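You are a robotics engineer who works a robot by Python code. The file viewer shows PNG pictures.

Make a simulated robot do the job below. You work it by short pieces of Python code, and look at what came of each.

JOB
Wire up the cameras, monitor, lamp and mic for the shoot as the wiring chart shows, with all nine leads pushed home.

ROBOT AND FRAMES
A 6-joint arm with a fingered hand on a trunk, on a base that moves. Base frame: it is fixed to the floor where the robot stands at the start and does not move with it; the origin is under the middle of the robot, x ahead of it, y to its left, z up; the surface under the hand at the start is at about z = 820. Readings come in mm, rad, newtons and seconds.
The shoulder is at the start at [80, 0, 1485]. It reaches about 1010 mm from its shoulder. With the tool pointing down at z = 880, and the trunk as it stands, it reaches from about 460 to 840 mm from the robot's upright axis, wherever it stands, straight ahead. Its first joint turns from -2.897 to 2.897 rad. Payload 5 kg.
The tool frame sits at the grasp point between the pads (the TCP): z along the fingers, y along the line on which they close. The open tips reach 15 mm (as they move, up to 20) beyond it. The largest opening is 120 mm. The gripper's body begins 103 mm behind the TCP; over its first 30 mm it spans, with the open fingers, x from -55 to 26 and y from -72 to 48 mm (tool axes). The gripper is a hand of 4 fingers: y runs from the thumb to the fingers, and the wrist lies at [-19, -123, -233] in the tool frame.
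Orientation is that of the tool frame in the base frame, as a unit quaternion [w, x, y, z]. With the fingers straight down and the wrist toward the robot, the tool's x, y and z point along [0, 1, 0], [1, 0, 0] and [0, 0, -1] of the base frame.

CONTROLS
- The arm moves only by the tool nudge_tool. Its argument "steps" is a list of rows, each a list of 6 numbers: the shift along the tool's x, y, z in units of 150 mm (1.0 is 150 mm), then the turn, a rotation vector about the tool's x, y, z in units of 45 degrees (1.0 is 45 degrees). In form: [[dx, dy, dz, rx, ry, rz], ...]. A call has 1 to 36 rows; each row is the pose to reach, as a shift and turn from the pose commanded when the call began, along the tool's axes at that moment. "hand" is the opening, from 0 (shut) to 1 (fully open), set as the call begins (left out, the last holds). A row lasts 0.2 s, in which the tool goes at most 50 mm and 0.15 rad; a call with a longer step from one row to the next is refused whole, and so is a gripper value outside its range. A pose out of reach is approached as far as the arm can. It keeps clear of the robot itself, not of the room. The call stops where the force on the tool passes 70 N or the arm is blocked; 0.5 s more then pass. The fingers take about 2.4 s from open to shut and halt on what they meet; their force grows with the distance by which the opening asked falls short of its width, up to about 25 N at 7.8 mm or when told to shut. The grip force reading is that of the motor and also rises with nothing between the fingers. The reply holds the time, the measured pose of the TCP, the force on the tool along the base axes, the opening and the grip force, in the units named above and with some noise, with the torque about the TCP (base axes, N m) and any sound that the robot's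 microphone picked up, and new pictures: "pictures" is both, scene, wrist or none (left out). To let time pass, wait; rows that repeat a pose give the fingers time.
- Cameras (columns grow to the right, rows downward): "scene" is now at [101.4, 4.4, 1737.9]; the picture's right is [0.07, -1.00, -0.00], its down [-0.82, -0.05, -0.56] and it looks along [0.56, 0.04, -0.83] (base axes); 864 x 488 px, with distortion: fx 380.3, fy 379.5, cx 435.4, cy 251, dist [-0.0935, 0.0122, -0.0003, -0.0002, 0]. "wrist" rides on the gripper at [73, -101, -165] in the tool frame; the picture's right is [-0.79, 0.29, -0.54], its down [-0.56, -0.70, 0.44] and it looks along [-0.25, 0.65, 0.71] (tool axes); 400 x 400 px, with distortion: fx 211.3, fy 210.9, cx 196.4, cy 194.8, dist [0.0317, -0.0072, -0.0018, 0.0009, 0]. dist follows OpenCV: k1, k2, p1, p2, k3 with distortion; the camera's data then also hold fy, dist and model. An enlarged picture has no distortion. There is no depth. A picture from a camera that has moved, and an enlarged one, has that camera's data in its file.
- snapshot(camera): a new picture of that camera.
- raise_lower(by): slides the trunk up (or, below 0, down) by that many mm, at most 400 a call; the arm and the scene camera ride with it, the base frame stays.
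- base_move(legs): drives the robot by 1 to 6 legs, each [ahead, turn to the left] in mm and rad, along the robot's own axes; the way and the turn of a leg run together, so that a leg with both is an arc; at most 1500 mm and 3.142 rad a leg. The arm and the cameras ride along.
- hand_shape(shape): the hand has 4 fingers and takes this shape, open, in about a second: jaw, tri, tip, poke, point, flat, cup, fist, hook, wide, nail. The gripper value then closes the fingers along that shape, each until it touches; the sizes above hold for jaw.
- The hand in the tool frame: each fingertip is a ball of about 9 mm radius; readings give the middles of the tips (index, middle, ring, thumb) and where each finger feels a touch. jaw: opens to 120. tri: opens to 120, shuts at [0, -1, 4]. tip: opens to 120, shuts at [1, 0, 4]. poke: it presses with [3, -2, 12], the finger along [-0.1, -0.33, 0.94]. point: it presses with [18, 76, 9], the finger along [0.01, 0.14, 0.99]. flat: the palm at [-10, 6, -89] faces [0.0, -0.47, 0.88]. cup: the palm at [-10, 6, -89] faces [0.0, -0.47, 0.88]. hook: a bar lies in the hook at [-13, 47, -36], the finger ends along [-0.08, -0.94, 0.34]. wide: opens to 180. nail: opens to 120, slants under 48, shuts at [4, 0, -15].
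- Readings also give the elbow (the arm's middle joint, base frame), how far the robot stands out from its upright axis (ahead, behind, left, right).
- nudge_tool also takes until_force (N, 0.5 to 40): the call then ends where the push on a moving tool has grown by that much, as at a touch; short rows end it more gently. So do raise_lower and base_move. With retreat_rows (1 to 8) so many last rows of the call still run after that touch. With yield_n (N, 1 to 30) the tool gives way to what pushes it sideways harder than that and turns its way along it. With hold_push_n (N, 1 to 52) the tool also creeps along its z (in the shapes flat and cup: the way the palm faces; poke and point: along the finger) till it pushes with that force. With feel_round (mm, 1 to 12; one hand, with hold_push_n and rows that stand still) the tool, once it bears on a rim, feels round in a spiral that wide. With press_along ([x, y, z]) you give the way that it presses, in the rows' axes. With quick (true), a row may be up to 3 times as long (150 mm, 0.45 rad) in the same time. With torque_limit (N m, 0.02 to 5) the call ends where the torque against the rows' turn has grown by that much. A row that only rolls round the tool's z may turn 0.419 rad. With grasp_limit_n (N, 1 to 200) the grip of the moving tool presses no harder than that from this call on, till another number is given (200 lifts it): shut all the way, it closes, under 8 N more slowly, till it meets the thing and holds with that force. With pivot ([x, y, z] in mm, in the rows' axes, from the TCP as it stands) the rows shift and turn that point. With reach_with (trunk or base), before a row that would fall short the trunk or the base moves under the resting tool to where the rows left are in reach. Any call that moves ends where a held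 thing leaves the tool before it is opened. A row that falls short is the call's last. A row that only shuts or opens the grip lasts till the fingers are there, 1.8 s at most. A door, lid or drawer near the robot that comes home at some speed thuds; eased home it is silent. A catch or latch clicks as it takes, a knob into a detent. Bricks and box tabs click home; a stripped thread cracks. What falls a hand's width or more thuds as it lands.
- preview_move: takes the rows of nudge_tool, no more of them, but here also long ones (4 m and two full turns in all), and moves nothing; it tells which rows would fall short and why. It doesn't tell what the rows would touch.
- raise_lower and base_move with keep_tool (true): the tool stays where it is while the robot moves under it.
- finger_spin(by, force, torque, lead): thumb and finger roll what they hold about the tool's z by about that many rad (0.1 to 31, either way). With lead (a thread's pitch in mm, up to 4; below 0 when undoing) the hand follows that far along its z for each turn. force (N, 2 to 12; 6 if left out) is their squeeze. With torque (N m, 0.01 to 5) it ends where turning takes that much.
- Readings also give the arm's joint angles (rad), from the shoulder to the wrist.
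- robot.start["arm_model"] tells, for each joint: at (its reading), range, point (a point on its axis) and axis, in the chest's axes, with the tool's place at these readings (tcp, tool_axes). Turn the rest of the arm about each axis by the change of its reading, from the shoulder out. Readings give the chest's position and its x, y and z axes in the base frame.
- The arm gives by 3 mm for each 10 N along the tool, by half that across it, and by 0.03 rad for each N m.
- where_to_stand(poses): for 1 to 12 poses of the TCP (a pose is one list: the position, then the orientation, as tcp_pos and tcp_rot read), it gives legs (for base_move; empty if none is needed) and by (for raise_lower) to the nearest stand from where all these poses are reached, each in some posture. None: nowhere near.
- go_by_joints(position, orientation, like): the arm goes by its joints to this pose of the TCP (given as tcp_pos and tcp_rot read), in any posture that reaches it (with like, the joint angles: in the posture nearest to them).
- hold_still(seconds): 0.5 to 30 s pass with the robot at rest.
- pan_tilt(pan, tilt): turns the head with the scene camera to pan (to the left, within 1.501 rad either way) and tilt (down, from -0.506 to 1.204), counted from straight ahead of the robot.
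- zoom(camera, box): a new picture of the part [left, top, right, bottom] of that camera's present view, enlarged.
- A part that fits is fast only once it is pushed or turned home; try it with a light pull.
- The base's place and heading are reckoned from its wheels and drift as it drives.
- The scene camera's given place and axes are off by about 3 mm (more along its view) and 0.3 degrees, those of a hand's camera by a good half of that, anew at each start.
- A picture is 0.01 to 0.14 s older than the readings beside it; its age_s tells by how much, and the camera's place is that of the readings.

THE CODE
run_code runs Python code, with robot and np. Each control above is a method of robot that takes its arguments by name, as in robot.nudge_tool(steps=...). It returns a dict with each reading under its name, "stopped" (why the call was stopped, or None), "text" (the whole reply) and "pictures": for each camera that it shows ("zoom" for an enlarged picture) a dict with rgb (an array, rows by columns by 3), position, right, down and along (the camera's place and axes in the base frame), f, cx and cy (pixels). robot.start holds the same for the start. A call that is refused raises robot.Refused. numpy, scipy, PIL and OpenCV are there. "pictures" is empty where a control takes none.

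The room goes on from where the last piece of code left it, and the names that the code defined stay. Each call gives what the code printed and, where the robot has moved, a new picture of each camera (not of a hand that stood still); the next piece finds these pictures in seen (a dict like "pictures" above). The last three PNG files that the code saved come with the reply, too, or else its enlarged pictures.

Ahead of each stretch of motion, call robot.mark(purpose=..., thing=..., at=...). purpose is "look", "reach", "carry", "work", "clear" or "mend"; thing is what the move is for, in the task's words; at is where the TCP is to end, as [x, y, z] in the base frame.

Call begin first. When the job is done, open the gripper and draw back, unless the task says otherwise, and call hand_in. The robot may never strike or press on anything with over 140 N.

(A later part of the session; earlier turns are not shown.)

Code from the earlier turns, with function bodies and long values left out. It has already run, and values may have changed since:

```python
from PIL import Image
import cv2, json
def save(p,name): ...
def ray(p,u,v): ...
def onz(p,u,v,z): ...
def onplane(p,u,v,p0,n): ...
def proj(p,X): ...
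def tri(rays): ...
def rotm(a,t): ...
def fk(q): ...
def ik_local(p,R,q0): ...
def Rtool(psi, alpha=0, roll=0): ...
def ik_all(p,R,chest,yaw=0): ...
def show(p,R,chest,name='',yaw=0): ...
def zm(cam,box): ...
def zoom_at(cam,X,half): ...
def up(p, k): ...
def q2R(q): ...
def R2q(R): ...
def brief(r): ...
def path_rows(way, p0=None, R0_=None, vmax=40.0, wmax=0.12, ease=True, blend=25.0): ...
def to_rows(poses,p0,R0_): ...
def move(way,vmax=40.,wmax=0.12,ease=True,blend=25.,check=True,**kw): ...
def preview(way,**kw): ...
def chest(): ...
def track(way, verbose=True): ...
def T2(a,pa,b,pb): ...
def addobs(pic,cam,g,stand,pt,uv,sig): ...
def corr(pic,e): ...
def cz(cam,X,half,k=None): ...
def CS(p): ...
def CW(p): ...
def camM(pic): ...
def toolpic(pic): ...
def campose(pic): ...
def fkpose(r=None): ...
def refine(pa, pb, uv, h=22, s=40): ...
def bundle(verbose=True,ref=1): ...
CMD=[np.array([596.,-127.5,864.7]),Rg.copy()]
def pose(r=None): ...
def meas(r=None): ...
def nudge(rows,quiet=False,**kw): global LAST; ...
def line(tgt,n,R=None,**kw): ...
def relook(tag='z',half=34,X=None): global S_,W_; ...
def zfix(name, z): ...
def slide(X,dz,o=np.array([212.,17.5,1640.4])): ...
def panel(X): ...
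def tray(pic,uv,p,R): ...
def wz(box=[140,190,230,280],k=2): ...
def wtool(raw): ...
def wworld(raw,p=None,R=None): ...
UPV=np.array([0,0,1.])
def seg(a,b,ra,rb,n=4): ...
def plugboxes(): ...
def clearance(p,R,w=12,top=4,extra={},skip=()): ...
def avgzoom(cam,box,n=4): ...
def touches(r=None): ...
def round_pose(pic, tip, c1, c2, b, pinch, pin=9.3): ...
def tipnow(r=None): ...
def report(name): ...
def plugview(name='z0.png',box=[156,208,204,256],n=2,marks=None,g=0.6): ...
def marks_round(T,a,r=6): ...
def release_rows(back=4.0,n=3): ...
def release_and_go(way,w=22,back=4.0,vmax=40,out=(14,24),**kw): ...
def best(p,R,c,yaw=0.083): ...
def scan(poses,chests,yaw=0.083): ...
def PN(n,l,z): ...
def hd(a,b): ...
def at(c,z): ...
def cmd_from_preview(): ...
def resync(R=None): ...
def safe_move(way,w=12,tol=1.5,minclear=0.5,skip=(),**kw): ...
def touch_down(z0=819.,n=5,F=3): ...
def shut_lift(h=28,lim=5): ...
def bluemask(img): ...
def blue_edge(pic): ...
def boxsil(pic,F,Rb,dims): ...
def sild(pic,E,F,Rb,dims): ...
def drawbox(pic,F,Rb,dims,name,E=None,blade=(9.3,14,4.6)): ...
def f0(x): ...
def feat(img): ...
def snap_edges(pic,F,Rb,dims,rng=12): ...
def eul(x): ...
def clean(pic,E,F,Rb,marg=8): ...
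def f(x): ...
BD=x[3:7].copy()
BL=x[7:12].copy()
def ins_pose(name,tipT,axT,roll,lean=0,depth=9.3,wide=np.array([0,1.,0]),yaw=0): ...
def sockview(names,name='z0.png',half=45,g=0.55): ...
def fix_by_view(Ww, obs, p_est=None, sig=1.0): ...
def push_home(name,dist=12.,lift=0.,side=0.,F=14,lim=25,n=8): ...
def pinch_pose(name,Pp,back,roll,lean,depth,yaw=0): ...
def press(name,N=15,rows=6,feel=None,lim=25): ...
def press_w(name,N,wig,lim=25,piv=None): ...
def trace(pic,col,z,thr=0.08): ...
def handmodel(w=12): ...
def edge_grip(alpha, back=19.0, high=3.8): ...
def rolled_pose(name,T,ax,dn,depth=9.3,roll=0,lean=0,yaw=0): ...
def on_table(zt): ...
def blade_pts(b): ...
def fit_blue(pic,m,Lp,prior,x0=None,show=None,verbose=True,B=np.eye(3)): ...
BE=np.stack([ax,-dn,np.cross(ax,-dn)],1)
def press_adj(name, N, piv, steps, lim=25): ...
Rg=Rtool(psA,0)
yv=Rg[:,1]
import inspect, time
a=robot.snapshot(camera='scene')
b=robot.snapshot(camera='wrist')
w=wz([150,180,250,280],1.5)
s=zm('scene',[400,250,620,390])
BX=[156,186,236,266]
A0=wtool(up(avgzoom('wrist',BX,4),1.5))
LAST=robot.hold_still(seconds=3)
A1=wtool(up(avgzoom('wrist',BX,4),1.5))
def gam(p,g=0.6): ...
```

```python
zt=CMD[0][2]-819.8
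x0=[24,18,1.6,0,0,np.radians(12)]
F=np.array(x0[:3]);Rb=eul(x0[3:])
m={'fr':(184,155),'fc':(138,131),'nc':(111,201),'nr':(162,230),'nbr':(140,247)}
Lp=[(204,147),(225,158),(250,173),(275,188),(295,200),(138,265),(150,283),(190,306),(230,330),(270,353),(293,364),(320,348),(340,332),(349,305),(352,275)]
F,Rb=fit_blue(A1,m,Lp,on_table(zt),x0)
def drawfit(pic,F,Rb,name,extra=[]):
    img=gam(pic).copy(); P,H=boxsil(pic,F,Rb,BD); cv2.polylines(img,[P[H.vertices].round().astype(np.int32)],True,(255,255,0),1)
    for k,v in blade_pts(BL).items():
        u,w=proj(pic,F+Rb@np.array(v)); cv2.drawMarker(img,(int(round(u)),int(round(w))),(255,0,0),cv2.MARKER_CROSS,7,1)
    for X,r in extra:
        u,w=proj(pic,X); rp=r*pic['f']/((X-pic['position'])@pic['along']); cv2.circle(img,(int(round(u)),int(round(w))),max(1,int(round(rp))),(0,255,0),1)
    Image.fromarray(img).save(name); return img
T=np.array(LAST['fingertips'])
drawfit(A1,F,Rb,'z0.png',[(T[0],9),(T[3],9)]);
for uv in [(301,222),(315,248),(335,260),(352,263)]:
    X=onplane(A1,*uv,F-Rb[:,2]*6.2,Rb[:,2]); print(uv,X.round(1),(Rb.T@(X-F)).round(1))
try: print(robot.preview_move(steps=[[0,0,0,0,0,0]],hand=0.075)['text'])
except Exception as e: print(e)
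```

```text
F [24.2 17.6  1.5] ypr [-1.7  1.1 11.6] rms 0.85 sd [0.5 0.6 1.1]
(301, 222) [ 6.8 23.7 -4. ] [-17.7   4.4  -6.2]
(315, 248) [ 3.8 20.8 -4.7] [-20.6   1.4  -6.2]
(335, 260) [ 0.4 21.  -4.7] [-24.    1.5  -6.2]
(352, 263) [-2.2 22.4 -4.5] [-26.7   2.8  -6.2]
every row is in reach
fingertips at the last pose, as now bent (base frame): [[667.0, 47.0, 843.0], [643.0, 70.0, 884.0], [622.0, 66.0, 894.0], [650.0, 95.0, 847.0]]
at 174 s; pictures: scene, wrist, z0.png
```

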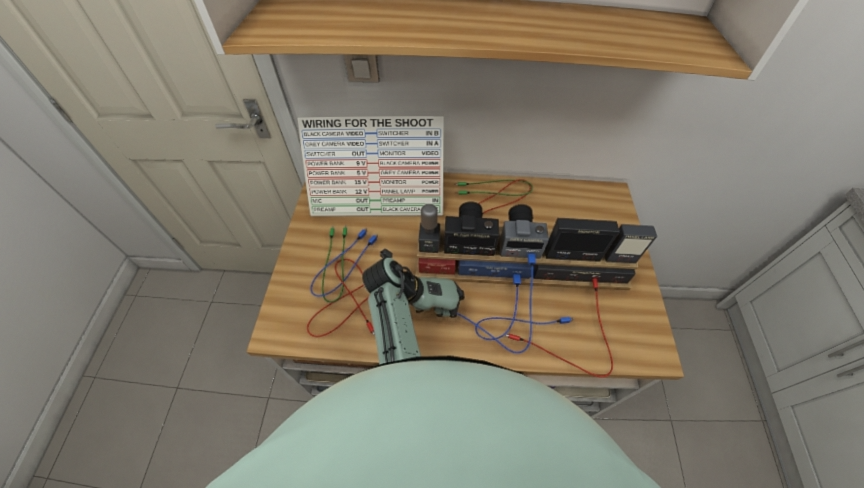

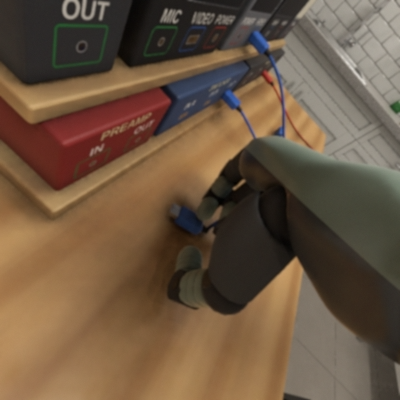

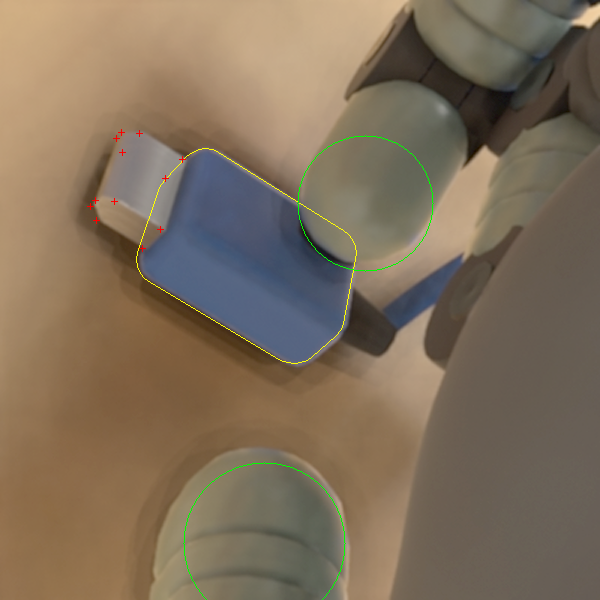

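```python
def sdbox(P,c,th,W=19.3,H=12.,r=1.0):
    # P (2,), c (...,2) ; y to the right, z up ; th>0 rolls top to the right
    d=P-c; ct,st=np.cos(th),np.sin(th)
    a=np.abs(d[...,0]*ct-d[...,1]*st)-(W/2-r); b=np.abs(d[...,0]*st+d[...,1]*ct)-(H/2-r)
    return np.hypot(np.maximum(a,0),np.maximum(b,0))+np.minimum(np.maximum(a,b),0)-r
from scipy import ndimage
def cage(w,hb,r=1.0,dth=1.0):
    ys=np.arange(-20,20.01,0.1); ths=np.radians(np.arange(0,90.1,1))
    Y,TH=np.meshgrid(ys,ths); C=np.stack([Y,(9.65-r)*np.sin(TH)+(6-r)*np.cos(TH)+r],-1)
    di=sdbox(np.array([w/2+8.8,hb+8.8]),C,TH,r=r)-8.8; dt=sdbox(np.array([-w/2-10.5,hb+dth+10.5]),C,TH,r=r)-10.5
    g=np.minimum(di,dt); pen=g[0].max()
    if pen<0: return 'p%.1f'%-pen
    lab,n=ndimage.label(g>=0); k=lab[0,np.argmax(np.where(np.abs(ys)<3,g[0],-9))]
    return '%d'%np.degrees(TH[lab==k].max()) if k else '?'
for r in (0.5,3):
    print('corner r',r,' rows: height of index underside; cols: opening')
    ws=[0,3,6,9,12,14,16,18,19.5,21,23]; print('    ',*[str(w).rjust(5) for w in ws])
    for hb in [14,13,12,11,10,9,8,7,6,4,2,0]: print(str(hb).rjust(4),*[cage(w,hb,r).rjust(5) for w in ws])
```

```text
corner r 0.5  rows: height of index underside; cols: opening
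         0     3     6     9    12    14    16    18  19.5    21    23
  14    50    40    58    77    90    90    90    90    90    90    90
  13    43    32    48    64    90    90    90    90    90    90    90
  12    31    20    14    52    90    90    90    90    90    90    90
  11     ?     ?     1     5    90    90    90    90    90    90    90
  10  p1.0  p1.0  p0.7  p0.1     5    90    90    90    90    90    90
   9  p2.0  p2.0  p1.6  p1.0  p0.1     5    90    90    90    90    90
   8  p3.0  p3.0  p2.5  p1.8  p0.8  p0.1     8    90    90    90    90
   7  p4.0  p4.0  p3.4  p2.5  p1.5  p0.7     1    90    90    90    90
   6  p5.0  p4.9  p4.2  p3.3  p2.1  p1.3  p0.4     8    90    90    90
   4  p6.9  p6.7  p5.7  p4.4  p3.1  p2.1  p1.2  p0.3    22    90    90
   2  p7.2  p7.8  p6.5  p5.0  p3.6  p2.6  p1.6  p0.6    11    25    90
   0  p7.2  p8.2  p6.7  p5.2  p3.7  p2.7  p1.7  p0.7     9    21    90
corner r 3  rows: height of index underside; cols: opening
         0     3     6     9    12    14    16    18  19.5    21    23
  14    55    54    69    90    90    90    90    90    90    90    90
  13    50    40    58    90    90    90    90    90    90    90    90
  12    43    31    48    75    90    90    90    90    90    90    90
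  11    29    12    10    58    90    90    90    90    90    90    90
  10  p0.7  p0.5     0     9    90    90    90    90    90    90    90
   9  p1.7  p1.5  p0.8  p0.0    16    90    90    90    90    90    90
   8  p2.6  p2.4  p1.7  p0.8     2    90    90    90    90    90    90
   7  p3.6  p3.3  p2.5  p1.5  p0.5     3    90    90    90    90    90
   6  p4.4  p4.1  p3.3  p2.3  p1.1  p0.3    10    90    90    90    90
   4  p5.9  p5.7  p4.7  p3.5  p2.3  p1.4  p0.5    25    90    90    90
   2  p6.9  p7.1  p5.8  p4.5  p3.1  p2.1  p1.2  p0.2    24    90    90
   0  p7.2  p7.9  p6.5  p5.0  p3.5  p2.6  p1.6  p0.6    13    90    90
at 174 s; pictures: none, as the robot has not moved
```

```python
p0=CMD[0].copy(); tgt=at(p0+yv*13.5,827.2)
robot.mark(purpose='reach',thing='blue lead plug',at=[float(v) for v in at(p0+yv*19,815)])
r=line(tgt,3,hand=3/120)
print(r['fingertips'],r.get('touch'))
BX=[156,196,236,276]
A2=wtool(up(avgzoom('wrist',BX,3),1.5)); T=np.array(r['fingertips'])
Fp=F-np.array([0,13.5,0])+[0,0,-2.1]
drawfit(A2,Fp,Rb,'z0.png',[(T[0],8.8),(T[3],10.5)]);
```

```text
t 174.7 p [660.   57.5 827.5] F [-0.3, -0.3, -0.4] T [-0.01, 0.04, 0.01] w 12.9 ff 0.1 stop None
   tips [5.2, 11.8, -13.8] [3.0, -20.1, -15.5] q [-0.278, 0.152, 0.0, 1.401, -0.644, -1.569, 1.599]
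   > joints allow a turn about the tool's z of: [1.571, -4.189]
   cmd [661.479  56.891 827.2  ] fk [661.053  57.475 825.885] dR [0.226 0.039 0.04 ]
[[5.2, 11.8, -13.8], [-12.2, -4.7, -55.4], [-32.2, -8.2, -65.7], [3.0, -20.1, -15.5]] None
at 175 s; pictures: scene, wrist, z0.png
```

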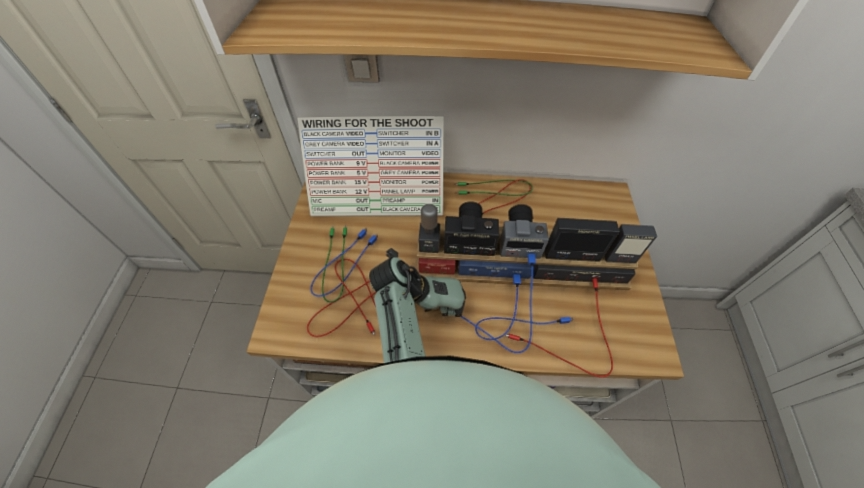

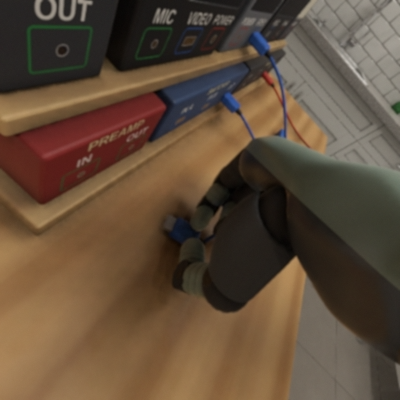

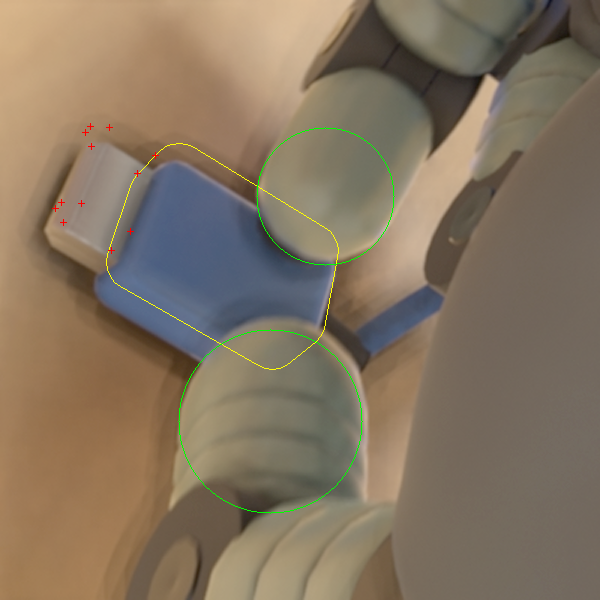

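```python
sn=robot.snapshot(camera='wrist'); print(sn['text'][:900])
A2=wtool(up(avgzoom('wrist',BX,3),1.5))
Image.fromarray(cv2.resize(gam(A2)[100:420,20:420],None,fx=2,fy=2,interpolation=cv2.INTER_CUBIC)).save('z0.png')
```

```text
taken
at 175 s; pictures: z0.png
```

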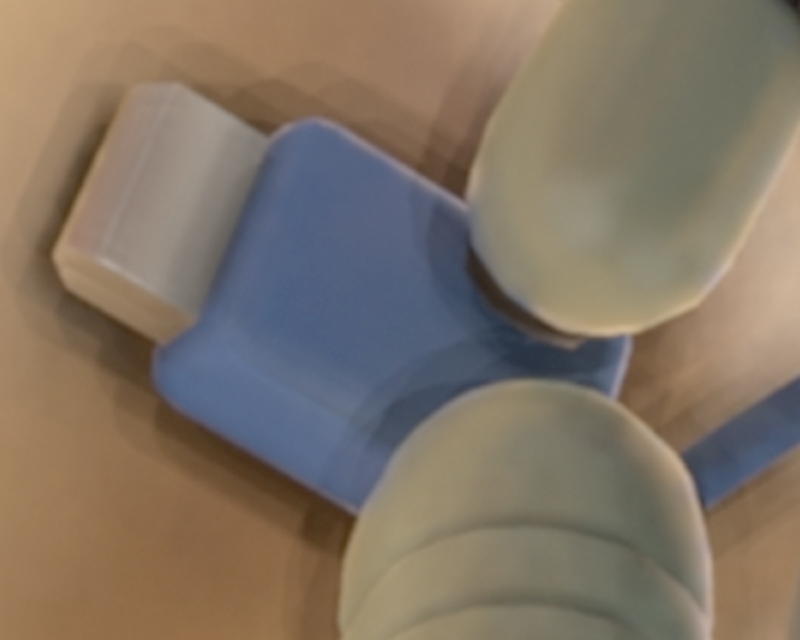

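```python
c=lambda u,v:(u/2+20-0.25,v/2+100-0.25)
m={'fr':c(268,137),'fc':c(176,83),'nc':c(103,258),'nr':c(197,320),'nbr':c(160,343)}
Lp=[c(*x) for x in [(315,118),(380,150),(440,187),(152,370),(175,408),(260,457),(345,508),(631,345),(620,390)]]
F,Rb=fit_blue(A2,m,Lp,on_table(CMD[0][2]-819.8),[24,2,1,0,0,0])
drawfit(A2,F,Rb,'z0.png')
for uv in [c(470,265),c(500,310),c(545,338),c(582,345)]:
    X=onplane(A2,*uv,F-Rb[:,2]*6.2,Rb[:,2]); print(uv,X.round(1),(Rb.T@(X-F)).round(1))
t=robot.preview_move(steps=[[0,0,0,0,0,0]])['text']; Fi=cmd_from_preview(); print(((Fi-CMD[0])@CMD[1]).round(1))
```

```text
F [23.5  2.4  0.9] ypr [-1.5  0.  -1.6] rms 0.64 sd [0.6 0.7 1.4]
(254.75, 232.25) [ 9.1  7.  -5.4] [-14.5   4.4  -6.2]
(269.75, 254.75) [ 6.1  5.4 -5.3] [-17.5   2.8  -6.2]
(292.25, 268.75) [ 2.4  5.5 -5.3] [-21.1   2.7  -6.2]
(310.75, 272.25) [-0.2  6.6 -5.4] [-23.7   3.8  -6.2]
[[  4.1  10.9 -13.8]
 [-12.3  -5.6 -54.8]
 [-33.8  -7.9 -64.8]
 [  2.4 -14.1 -15.8]]
at 175 s; pictures: scene, wrist, z0.png
```

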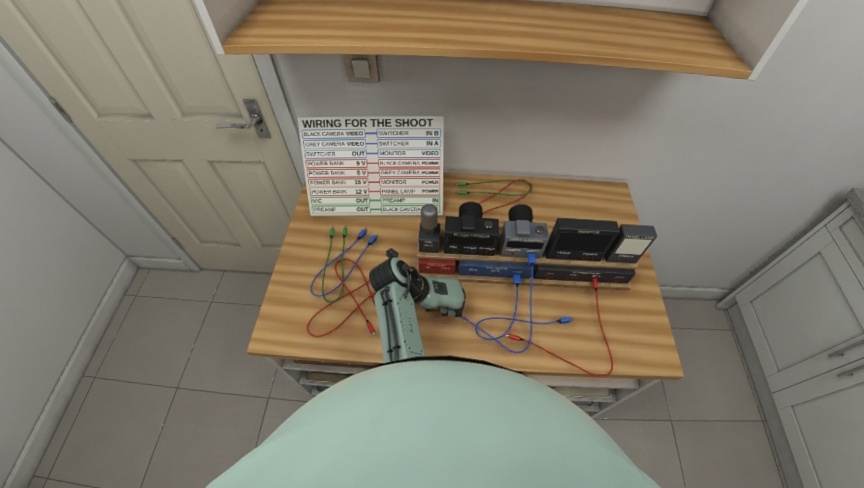

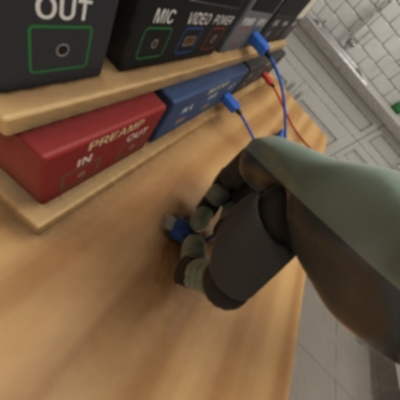

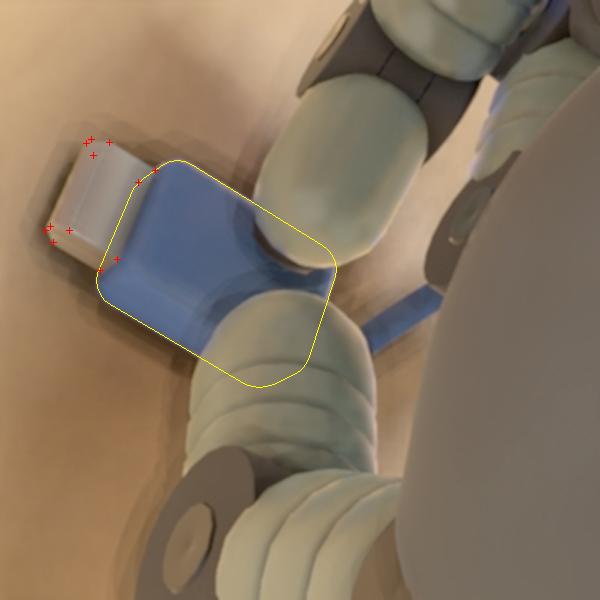

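```python
p0,R0_=pose(); piv=np.array([4,10.5,-5.]); c0=p0+R0_@piv
poses=[]
for ro,sh,dz in [(6,1,0),(7,4.2,0),(2,4.4,0),(0,4.4,-0.6),(0,4.4,-1.5)]:
    R=Rtool(19.5,0,ro); poses.append((c0+yv*sh+UPV*dz-R@piv,R))
r=nudge(to_rows(poses,p0,R0_)); print(r['fingertips'])
A3=wtool(up(avgzoom('wrist',BX,3),1.5)); T=np.array(r['fingertips'])
drawfit(A3,F+[0,-4.4,-1.5],Rb,'z0.png',[(T[0],8.8),(T[3],10.5)]);
```

```text
t 176.3 p [662.8  52.8 826.5] F [-0.1, 0.1, 0.8] T [0.0, -0.01, 0.03] w 4.2 ff 0.1 stop None
   tips [5.0, 11.4, -15.0] [2.4, -12.0, -16.8] q [-0.267, 0.145, 0.0, 1.408, -0.641, -1.555, 1.593]
   > joints allow a turn about the tool's z of: [1.571, -4.189]
   cmd [662.953  52.747 825.7  ] fk [661.796  53.473 826.392] dR [ 0.304 -0.413  0.084]
[[5.0, 11.4, -15.0], [-10.9, -4.7, -54.9], [-32.2, -8.2, -65.7], [2.4, -12.0, -16.8]]
at 176 s; pictures: scene, wrist, z0.png
```

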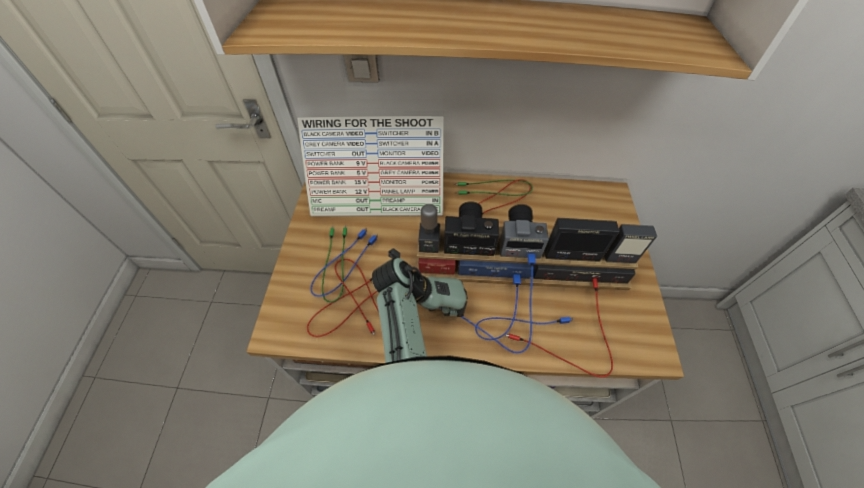

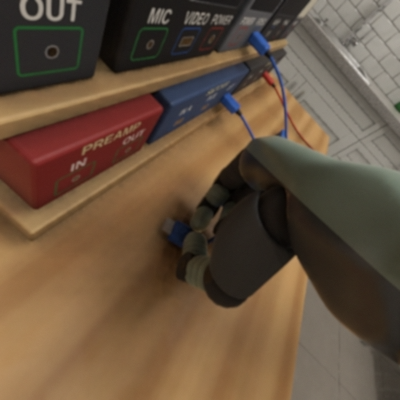

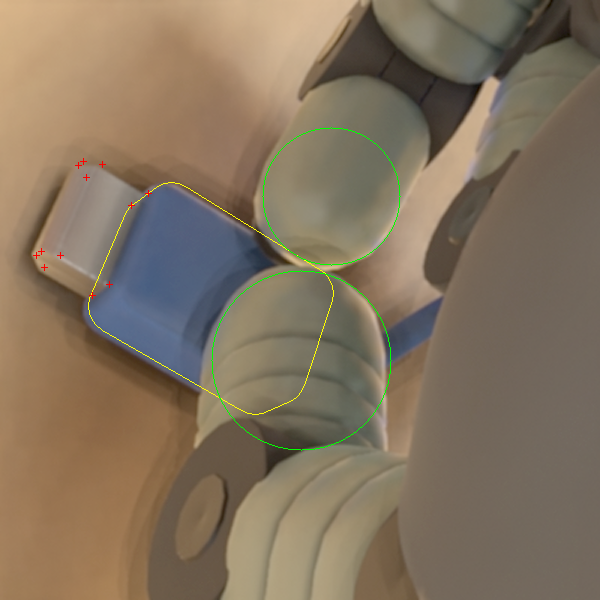

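```python
p0,R0_=pose()
poses=[(at(p0+yv*sh,z),Rg) for sh,z in [(-0.8,822.5),(-1.2,819.5),(-1.2,817.3),(-1.2,815.8),(-1.2,815.3)]]
r=nudge(to_rows(poses,p0,R0_),hand=18/120); print(r['fingertips'])
A4=wtool(up(avgzoom('wrist',BX,3),1.5)); T=np.array(r['fingertips'])
drawfit(A4,F+[0,-3.4,-11.9],Rb,'z0.png',[(T[0],8.8),(T[3],10.5)]);
```

```text
t 177.8 p [661.9  54.1 821.5] F [-0.5, -2.4, 13.6] T [0.12, 0.09, 0.05] w 20.5 ff 0.1 stop None
   tips [4.0, 18.7, -14.0] [2.4, -17.7, -19.1] q [-0.267, 0.15, 0.0, 1.388, -0.639, -1.541, 1.606]
   > touch: [-, -, -, [-2.8, -9.9, -10.2]]
   > joints allow a turn about the tool's z of: [1.571, -4.189]
   cmd [662.552  53.878 815.3  ] fk [662.446  53.573 822.032] dR [ 0.682 -0.581  0.059]
[[4.0, 18.7, -14.0], [-10.9, -3.5, -55.5], [-32.2, -8.2, -65.7], [2.4, -17.7, -19.1]]
at 178 s; pictures: scene, wrist, z0.png
```

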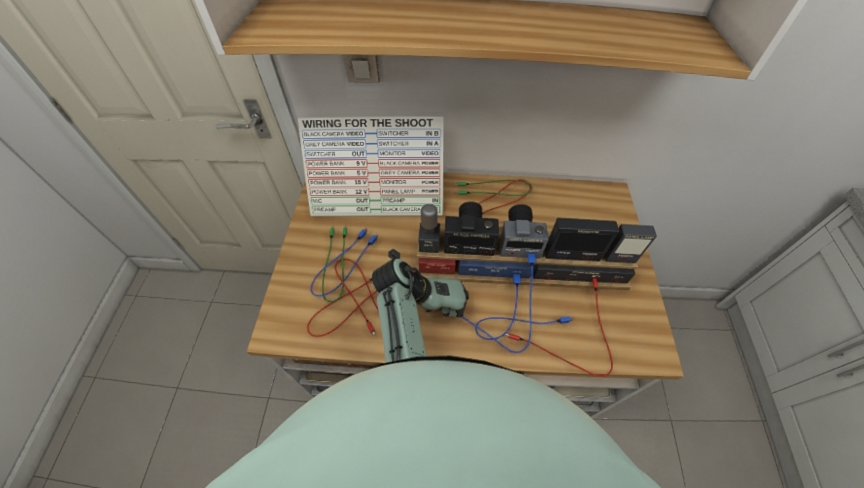

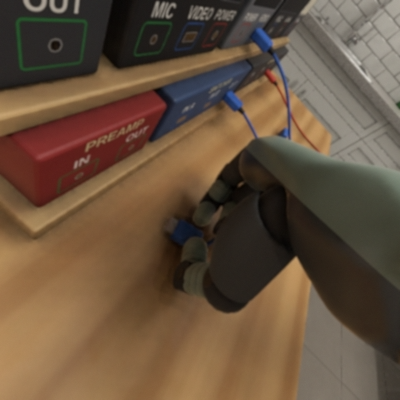

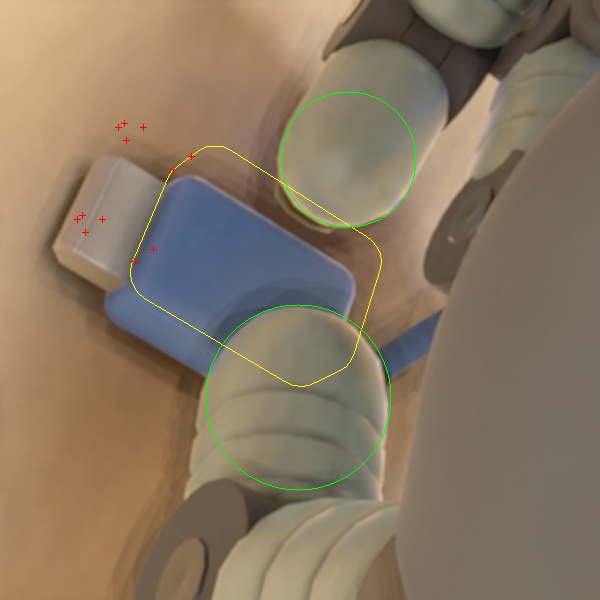

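```python
p0,R0_=pose()
poses=[(at(p0+yv*sh,z),Rg) for sh,z in [(-0.8,821.5),(-3.0,822.5),(-4.2,822.3),(-4.2,821.0)]]
r=nudge(to_rows(poses,p0,R0_)); print(r['fingertips'])
A4=wtool(up(avgzoom('wrist',BX,3),1.5)); T=np.array(r['fingertips'])
drawfit(A4,F+[0,-0.6,-6.2],Rb,'z0.png',[(T[0],8.8),(T[3],10.5)]);
```

```text
t 179.0 p [660.4  59.8 820.8] F [0.6, -0.2, 0.1] T [-0.03, 0.0, 0.03] w 20.7 ff 0.0 stop None
   tips [4.0, 18.7, -14.0] [3.1, -18.7, -16.5] q [-0.279, 0.148, 0.0, 1.389, -0.641, -1.55, 1.613]
   > joints allow a turn about the tool's z of: [1.571, -4.189]
   cmd [661.148  57.836 821.   ] fk [660.716  59.568 821.45 ] dR [ 0.303 -0.413 -0.073]
[[4.0, 18.7, -14.0], [-10.9, -3.5, -55.5], [-32.2, -8.2, -65.7], [3.1, -18.7, -16.5]]
at 179 s; pictures: scene, wrist, z0.png
```

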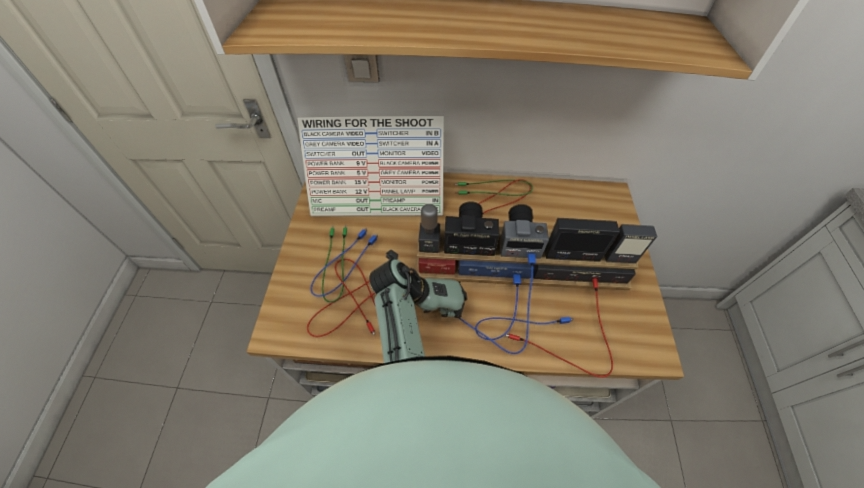

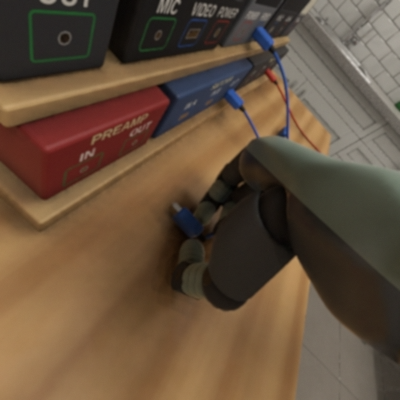

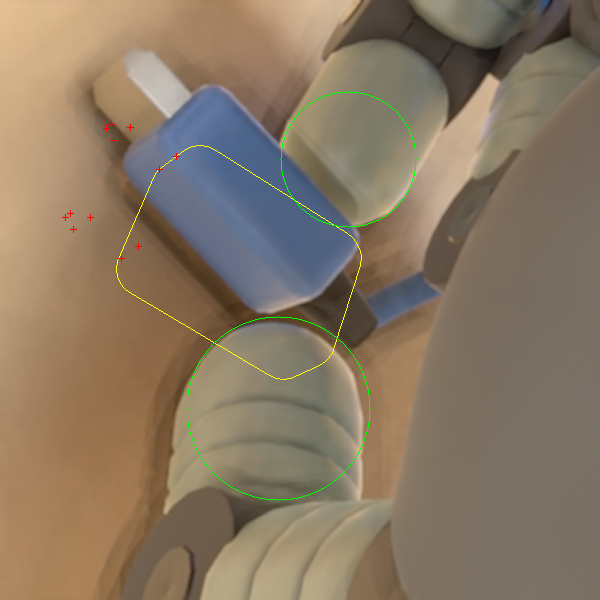

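```python
Image.fromarray(cv2.resize(gam(A4)[20:380,60:460],None,fx=2,fy=2,interpolation=cv2.INTER_CUBIC)).save('z0.png')
def cage2(gap,hi,ht,r=0.5):
    ys=np.arange(-20,20.01,0.1); ths=np.radians(np.arange(0,90.1,1))
    Y,TH=np.meshgrid(ys,ths); C=np.stack([Y,(9.65-r)*np.sin(TH)+(6-r)*np.cos(TH)+r],-1)
    di=sdbox(np.array([gap/2+8.8,hi+8.8]),C,TH,r=r)-8.8; dt=sdbox(np.array([-gap/2-10.5,ht+10.5]),C,TH,r=r)-10.5
    g=np.minimum(di,dt); gg=np.where(np.abs(ys)<6,g[0],-9); pen=gg.max()
    if pen<0: return 'p%.1f'%-pen
    lab,n=ndimage.label(g>=0); k=lab[0,np.argmax(gg)]
    return '%d'%np.degrees(TH[lab==k].max())
for hi in (0.5,4):
  for r in (0.5,3):
    print('index height',hi,'corner',r); ws=[11,13,14,15,16,17,18,19]; print('    ',*[str(w).rjust(5) for w in ws])
    for ht in [11,10,9,8,7,6,4,2]: print(str(ht).rjust(4),*[cage2(w,hi,ht,r).rjust(5) for w in ws])
print(BE)
```

```text
index height 0.5 corner 0.5
        11    13    14    15    16    17    18    19
  11  p0.5     0     1     4     8    14    42    90
  10  p1.2  p0.6  p0.3     0     4     9    33    43
   9  p1.8  p1.1  p0.8  p0.4     0     4    18    36
   8  p2.4  p1.6  p1.2  p0.8  p0.4     0     7    29
   7  p2.9  p2.0  p1.6  p1.2  p0.7  p0.3     2    24
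   6  p3.3  p2.4  p1.9  p1.5  p1.0  p0.6  p0.1    18
   4  p3.9  p2.9  p2.4  p1.9  p1.5  p1.0  p0.5     0
   2  p4.2  p3.2  p2.7  p2.2  p1.7  p1.2  p0.7  p0.2
index height 0.5 corner 3
        11    13    14    15    16    17    18    19
  11     0     4     8    13    45    90    90    90
  10  p0.6     0     3     7    14    90    90    90
   9  p1.2  p0.5  p0.1     2     8    33    90    90
   8  p1.7  p1.0  p0.6  p0.2     2    10    37    90
   7  p2.2  p1.4  p1.0  p0.6  p0.1     4    28    90
   6  p2.6  p1.8  p1.4  p0.9  p0.5  p0.0     8    34
   4  p3.3  p2.4  p2.0  p1.5  p1.0  p0.5  p0.1    21
   2  p3.8  p2.9  p2.4  p1.9  p1.4  p0.9  p0.4     3
index height 4 corner 0.5
        11    13    14    15    16    17    18    19
  11  p0.5     0     1     4     7    14    90    90
  10  p1.2  p0.6  p0.2     0     3     8    42    90
   9  p1.8  p1.1  p0.7  p0.3     0     4    14    90
   8  p2.3  p1.5  p1.1  p0.8  p0.3     1     7    34
   7  p2.8  p2.0  p1.5  p1.1  p0.7  p0.2     2    27
   6  p3.2  p2.3  p1.9  p1.4  p0.9  p0.5  p0.0    21
   4  p3.8  p2.8  p2.3  p1.8  p1.4  p0.9  p0.4     1
   2  p4.1  p3.1  p2.6  p2.1  p1.6  p1.1  p0.6  p0.1
index height 4 corner 3
        11    13    14    15    16    17    18    19
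  11     1     6    11    20    90    90    90    90
  10  p0.4     1     5    11    90    90    90    90
   9  p1.0  p0.3     1     5    14    90    90    90
   8  p1.5  p0.7  p0.3     0     6    37    90    90
   7  p1.9  p1.1  p0.7  p0.3     1    10    90    90
   6  p2.4  p1.5  p1.1  p0.6  p0.2     3    33    90
   4  p3.0  p2.1  p1.6  p1.2  p0.7  p0.3     6    90
   2  p3.4  p2.5  p2.0  p1.5  p1.1  p0.6  p0.1    20
[[ 0.682  0.731  0.   ]
 [ 0.    -0.     1.   ]
 [ 0.731 -0.682 -0.   ]]
at 179 s; pictures: z0.png
```

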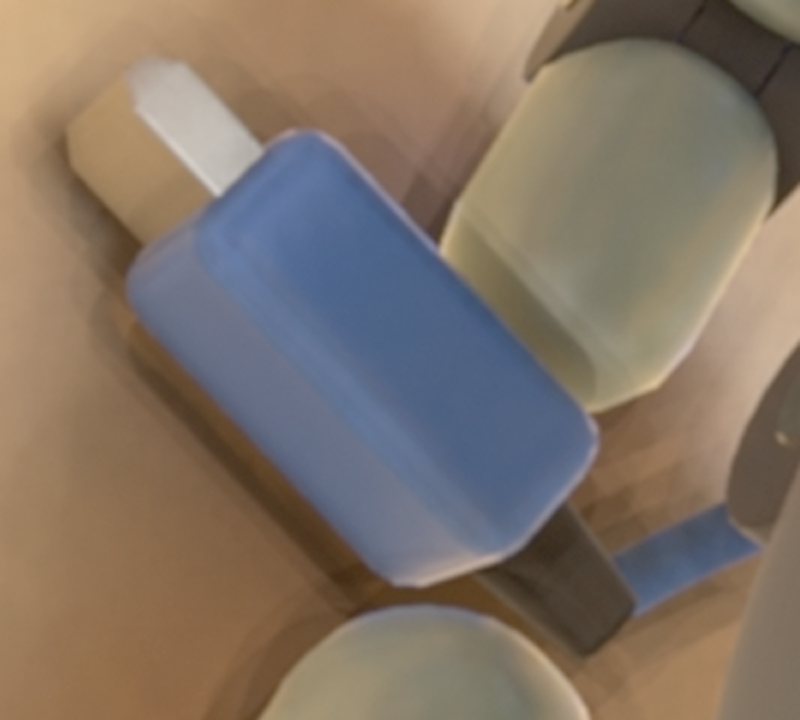

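```python
c=lambda u,v:(u/2+60-0.25,v/2+20-0.25)
m={'nr':c(262,146),'nc':c(188,66),'nbc':c(137,107),'nbr':c(219,197),'fbc':c(72,168)}
Lp=[c(*x) for x in [(310,130),(370,180),(440,252),(520,340),(595,430),(565,497),(410,587),(340,535),(260,447),(180,358),(128,288)]]
F,Rb=fit_blue(A4,m,Lp,on_table(CMD[0][2]-819.8),[24,8,-8,0.3,0,np.radians(85)])
drawfit(A4,F,Rb,'z0.png')
p,R=pose(); Fw=p+R@F; ax=R@Rb[:,0]; print(Fw,panel(Fw),np.degrees(np.arctan2(ax[1],ax[0])))
```

```text
F [27.8 10.9 -9.6] ypr [17.2  0.2 73.6] rms 0.82 sd [0.5 0.6 0.7]
[691.01   56.839 830.609] [-66.196  72.236 830.609] 2.3344235531517397
at 179 s; pictures: z0.png
```

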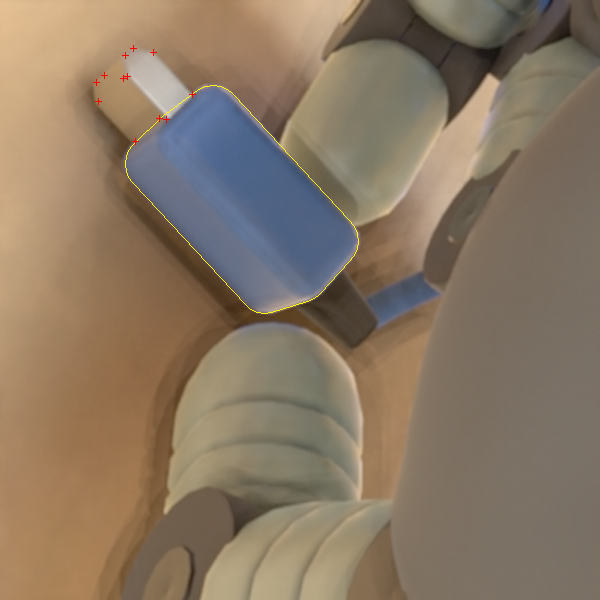

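```python
Rg=Rtool(4,0); yv=Rg[:,1]; Pw=Fw-ax*20.0; NE=np.array([4,13.2,-5.2])
def nail_at(y,h,R=None,P=None,ne=None):
    R=Rg if R is None else R; P=Pw if P is None else P; ne=NE if ne is None else ne
    return (at(P+yv*y,819.8+h)-R@ne,R)
p0,R0_=pose(); print('nail now',((p0+R0_@NE-Pw)@Rg).round(1))
robot.mark(purpose='mend',thing='blue lead plug',at=[float(v) for v in nail_at(-17,16)[0]])
poses=[nail_at(7.5,11,Rtool(14,0)),nail_at(3,16,Rtool(8,0)),nail_at(-2,16.4),nail_at(-7,16.4),nail_at(-12,16.2),nail_at(-16,15.8)]
r=nudge(to_rows(poses,p0,R0_))
A5=wtool(up(avgzoom('wrist',BX,3),1.5))
def crop(A,name='z0.png'): Image.fromarray(cv2.resize(gam(A)[60:420,20:420],None,fx=2,fy=2,interpolation=cv2.INTER_CUBIC)).save(name)
c=lambda u,v:(u/2+20-0.25,v/2+60-0.25)
crop(A5)
```

```text
nail now [-2.3  9.2  4.5]
t 180.5 p [664.9  85.4 830.4] F [0.2, -0.3, 0.7] T [0.0, -0.07, -0.01] w 20.7 ff 0.0 stop None
   tips [4.0, 18.7, -14.0] [3.1, -18.7, -16.5] q [-0.33, 0.274, 0.0, 1.248, -0.609, -1.728, 1.88]
   > joints allow a turn about the tool's z of: [1.222, -4.538]
   cmd [664.999  84.874 830.4  ] fk [665.1    87.119 832.02 ] dR [ 0.237 -0.221  0.128]
at 181 s; pictures: scene, wrist, z0.png
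```

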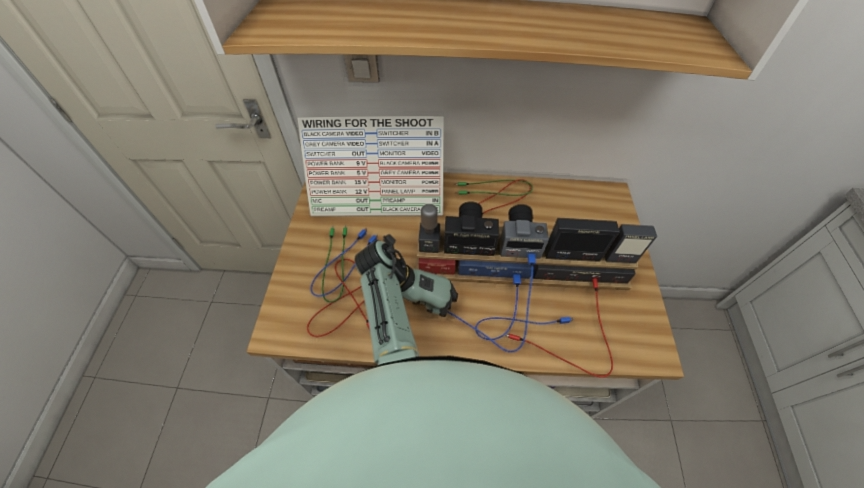

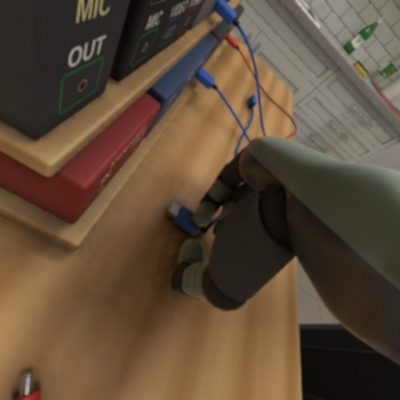

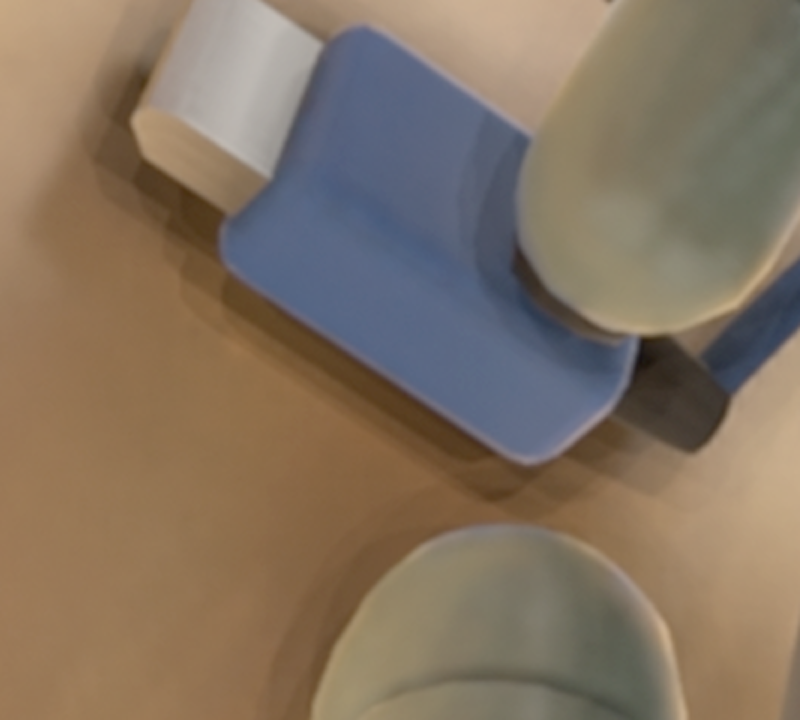

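```python
m={'fr':c(325,43),'nc':c(158,110),'nr':c(272,178),'nbr':c(226,216),'nbc':c(143,153)}
Lp=[c(*x) for x in [(360,24),(420,60),(480,100),(525,130),(637,360),(600,425),(530,466),(450,420),(350,355),(260,297),(219,245)]]
F,Rb=fit_blue(A5,m,Lp,on_table(CMD[0][2]-819.8),[24,14,0,0,0,np.radians(20)])
drawfit(A5,F,Rb,'z0.png')
print('nail in plug frame',(Rb.T@(NE-F)).round(1))
for uv in [c(514,265),c(545,310),c(590,338),c(625,343)]:
    X=onplane(A5,*uv,F-Rb[:,2]*6.2,Rb[:,2]); print(X.round(1),(Rb.T@(X-F)).round(1))
```

```text
F [24.8 18.2  2.4] ypr [ 2.5  2.3 13.3] rms 1.36 sd [0.6 0.8 1.2]
nail in plug frame [-21.3  -5.5  -5.6]
[ 8.3 14.1 -5.5] [-17.   -4.9  -6.2]
[ 5.3 12.1 -6. ] [-20.   -6.9  -6.2]
[ 1.7 12.1 -6.1] [-23.6  -6.7  -6.2]
[-0.9 13.5 -5.9] [-26.2  -5.1  -6.2]
at 181 s; pictures: z0.png
```

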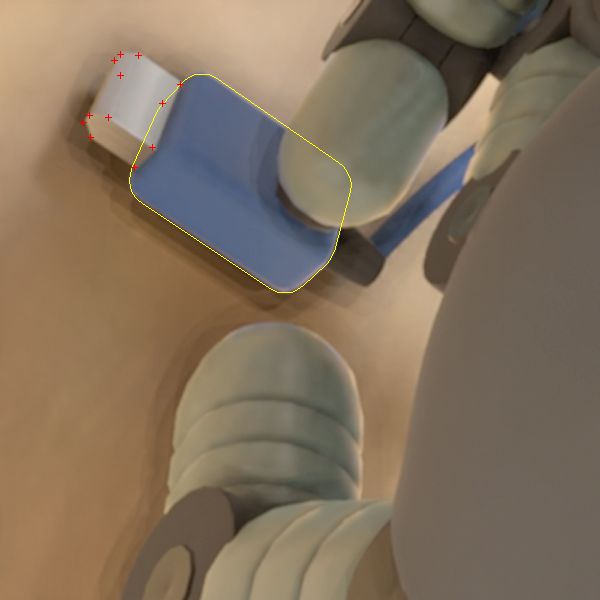

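```python
p0,R0_=pose(); Pw=p0+R0_@np.array([4.3,15.7,0]); 
def tcp_at(y,z,ro=0,piv=np.array([4,10.5,-5.]),dx=0):
    # upright-equivalent TCP offset y from the plug's middle and height z, rolled about piv
    P=at(Pw+yv*y+Rg[:,0]*(dx-4.3),z); R=rotm(Rg[:,0],np.radians(ro))@Rg
    return (P+Rg@piv-R@piv,R)
robot.mark(purpose='reach',thing='blue lead plug',at=[float(v) for v in tcp_at(0,815)[0]])
poses=[tcp_at(-14,827.3,2),tcp_at(-11,826.5,5),tcp_at(-8,826.4,7),tcp_at(-5,826.4,7),tcp_at(-2,826.4,7),tcp_at(-0.5,826.2,3),tcp_at(-0.5,825.0,0)]
r=nudge(to_rows(poses,p0,R0_),hand=6/120)
A6=wtool(up(avgzoom('wrist',BX,3),1.5)); T=np.array(r['fingertips'])
def pred(A,name='z0.png'):
    p,R=pose(); Fw=at(Pw+Rg[:,0]*20.5,825.9); Ft=R.T@(Fw-p); Rt=R.T@Rg@eul([np.radians(2.5),0,0]); T=np.array(LAST['fingertips'])
    drawfit(A,Ft+Rt[:,1]*0.9,Rt,name,[(T[0],8.8),(T[3],10.5)]); return Ft,Rt
pred(A6);
```

```text
t 183.0 p [665.7  69.5 825.3] F [-0.7, -0.6, 3.6] T [-0.05, -0.06, 0.01] w 5.4 ff 0.0 stop None
   tips [5.6, 12.5, -15.1] [2.9, -13.6, -15.8] q [-0.297, 0.262, 0.0, 1.251, -0.611, -1.702, 1.857]
   > touch: [[9.6, 7.9, -6.1], -, -, -]
   > joints allow a turn about the tool's z of: [1.222, -4.538]
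   cmd [666.06   69.711 825.   ] fk [665.567  69.025 826.154] dR [ 0.585 -0.324  0.128]
at 183 s; pictures: scene, wrist, z0.png
```

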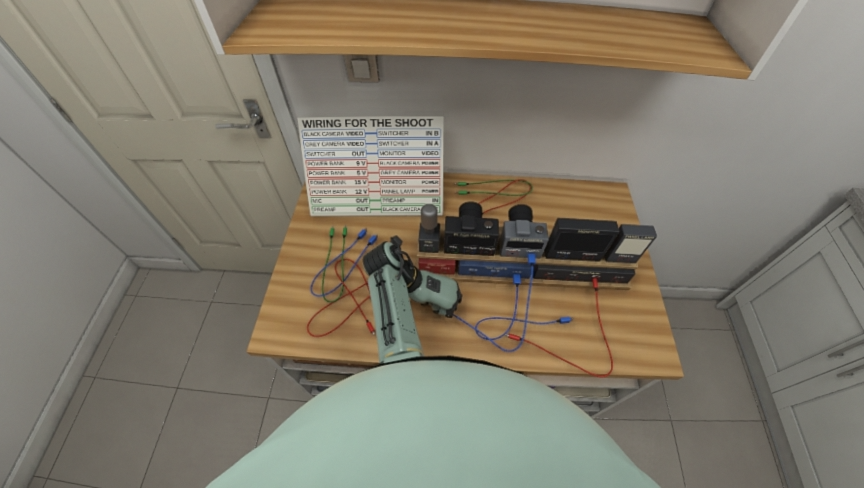

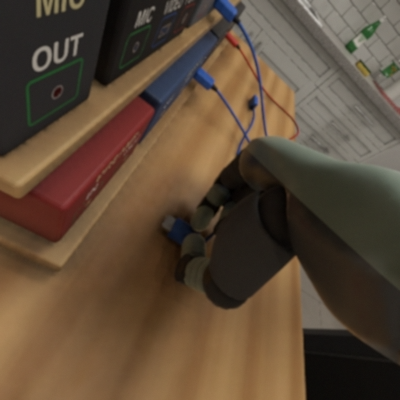

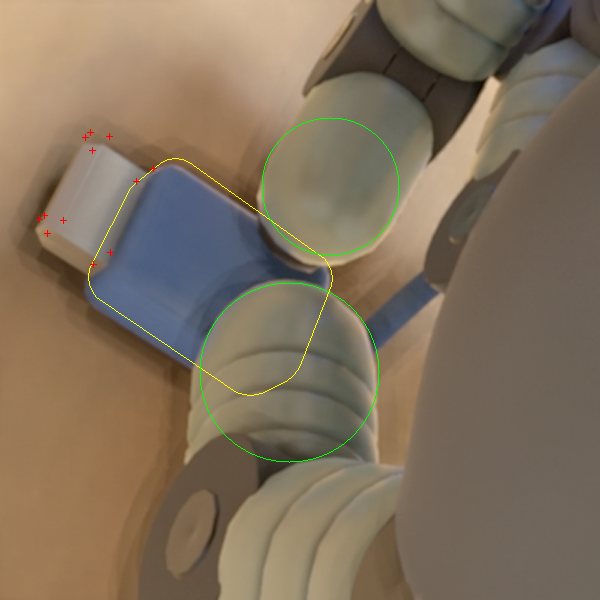

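```python
p0,R0_=pose(); Pw=Pw-yv*0.9; TN=np.array([2.8,-9.7,-7.0])
poses=[tcp_at(2,824.2,0,TN),tcp_at(3.6,823.5,0,TN),tcp_at(3.8,823,4,TN),tcp_at(3.8,822.6,8,TN),tcp_at(3.8,822.5,10,TN)]
r=nudge(to_rows(poses,p0,R0_),hand=14/120)
A7=wtool(up(avgzoom('wrist',BX,3),1.5)); pred(A7);
```

```text
t 184.6 p [664.2  68.2 822.7] F [0.0, 0.1, 5.9] T [0.06, 0.02, -0.01] w 15.7 ff 0.2 stop None
   tips [4.1, 17.2, -13.8] [1.9, -17.7, -17.0] q [-0.206, 0.227, 0.0, 1.34, -0.456, -1.663, 1.766]
   > touch: [-, -, -, [-3.0, -11.0, -6.6]]
   > joints allow a turn about the tool's z of: [1.396, -4.189]
   cmd [666.202  67.679 820.922] fk [665.662  66.715 822.288] dR [ 0.223 -0.019  0.256]
at 185 s; pictures: scene, wrist, z0.png
```

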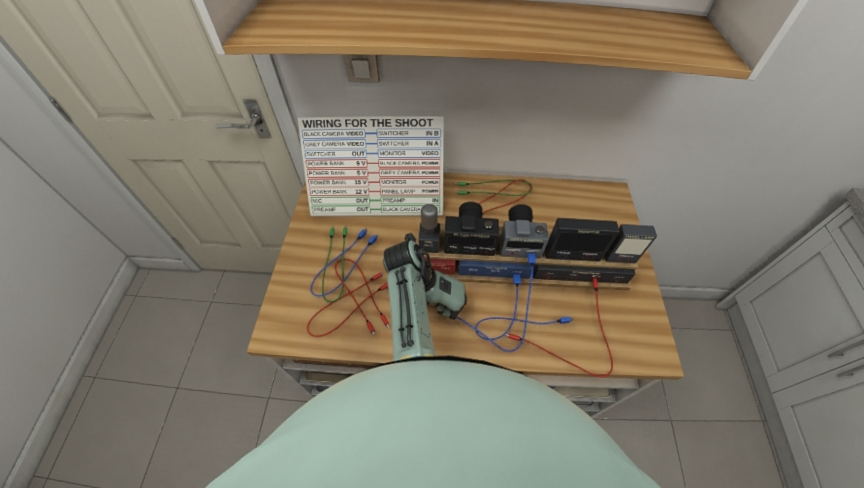

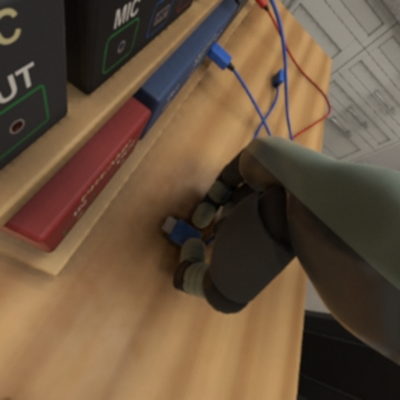

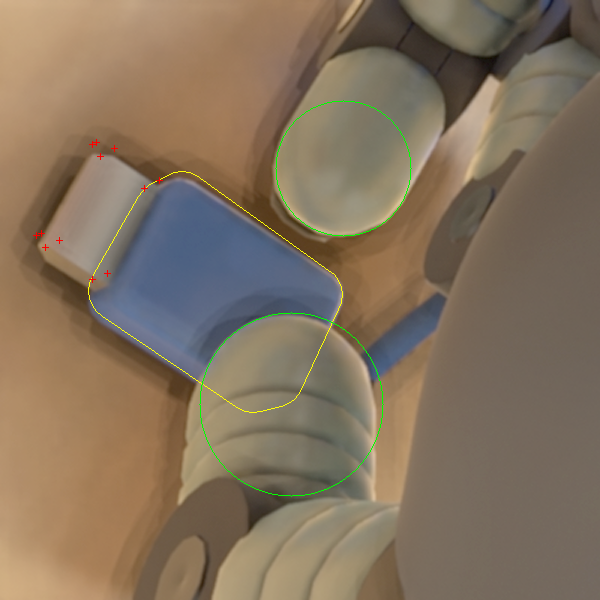

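```python
p0,R0_=pose()
poses=[tcp_at(*x,TN) for x in [(1.5,822.1,10),(-0.5,821.2,10),(-2,819.8,8),(-3.2,818,5),(-3.7,816.4,2),(-3.3,815.4,0),(-2.2,815.2,0)]]
r=nudge(to_rows(poses,p0,R0_))
A8=wtool(up(avgzoom('wrist',BX,3),1.5)); pred(A8);
```

```text
t 186.5 p [666.3  72.  820.4] F [-1.2, -3.4, 12.6] T [0.12, 0.01, 0.01] w 16.4 ff 8.4 stop None
   tips [4.1, 18.0, -14.7] [2.5, -11.7, -20.8] q [-0.298, 0.271, 0.0, 1.22, -0.607, -1.684, 1.873]
   > touch: [[0.3, 10.6, -9.0], -, -, [-2.2, -8.1, -12.3]]
   > joints allow a turn about the tool's z of: [1.222, -4.363]
   cmd [665.878  72.305 815.2  ] fk [665.982  70.246 819.908] dR [ 0.585 -0.324  0.128]
at 186 s; pictures: scene, wrist, z0.png
```

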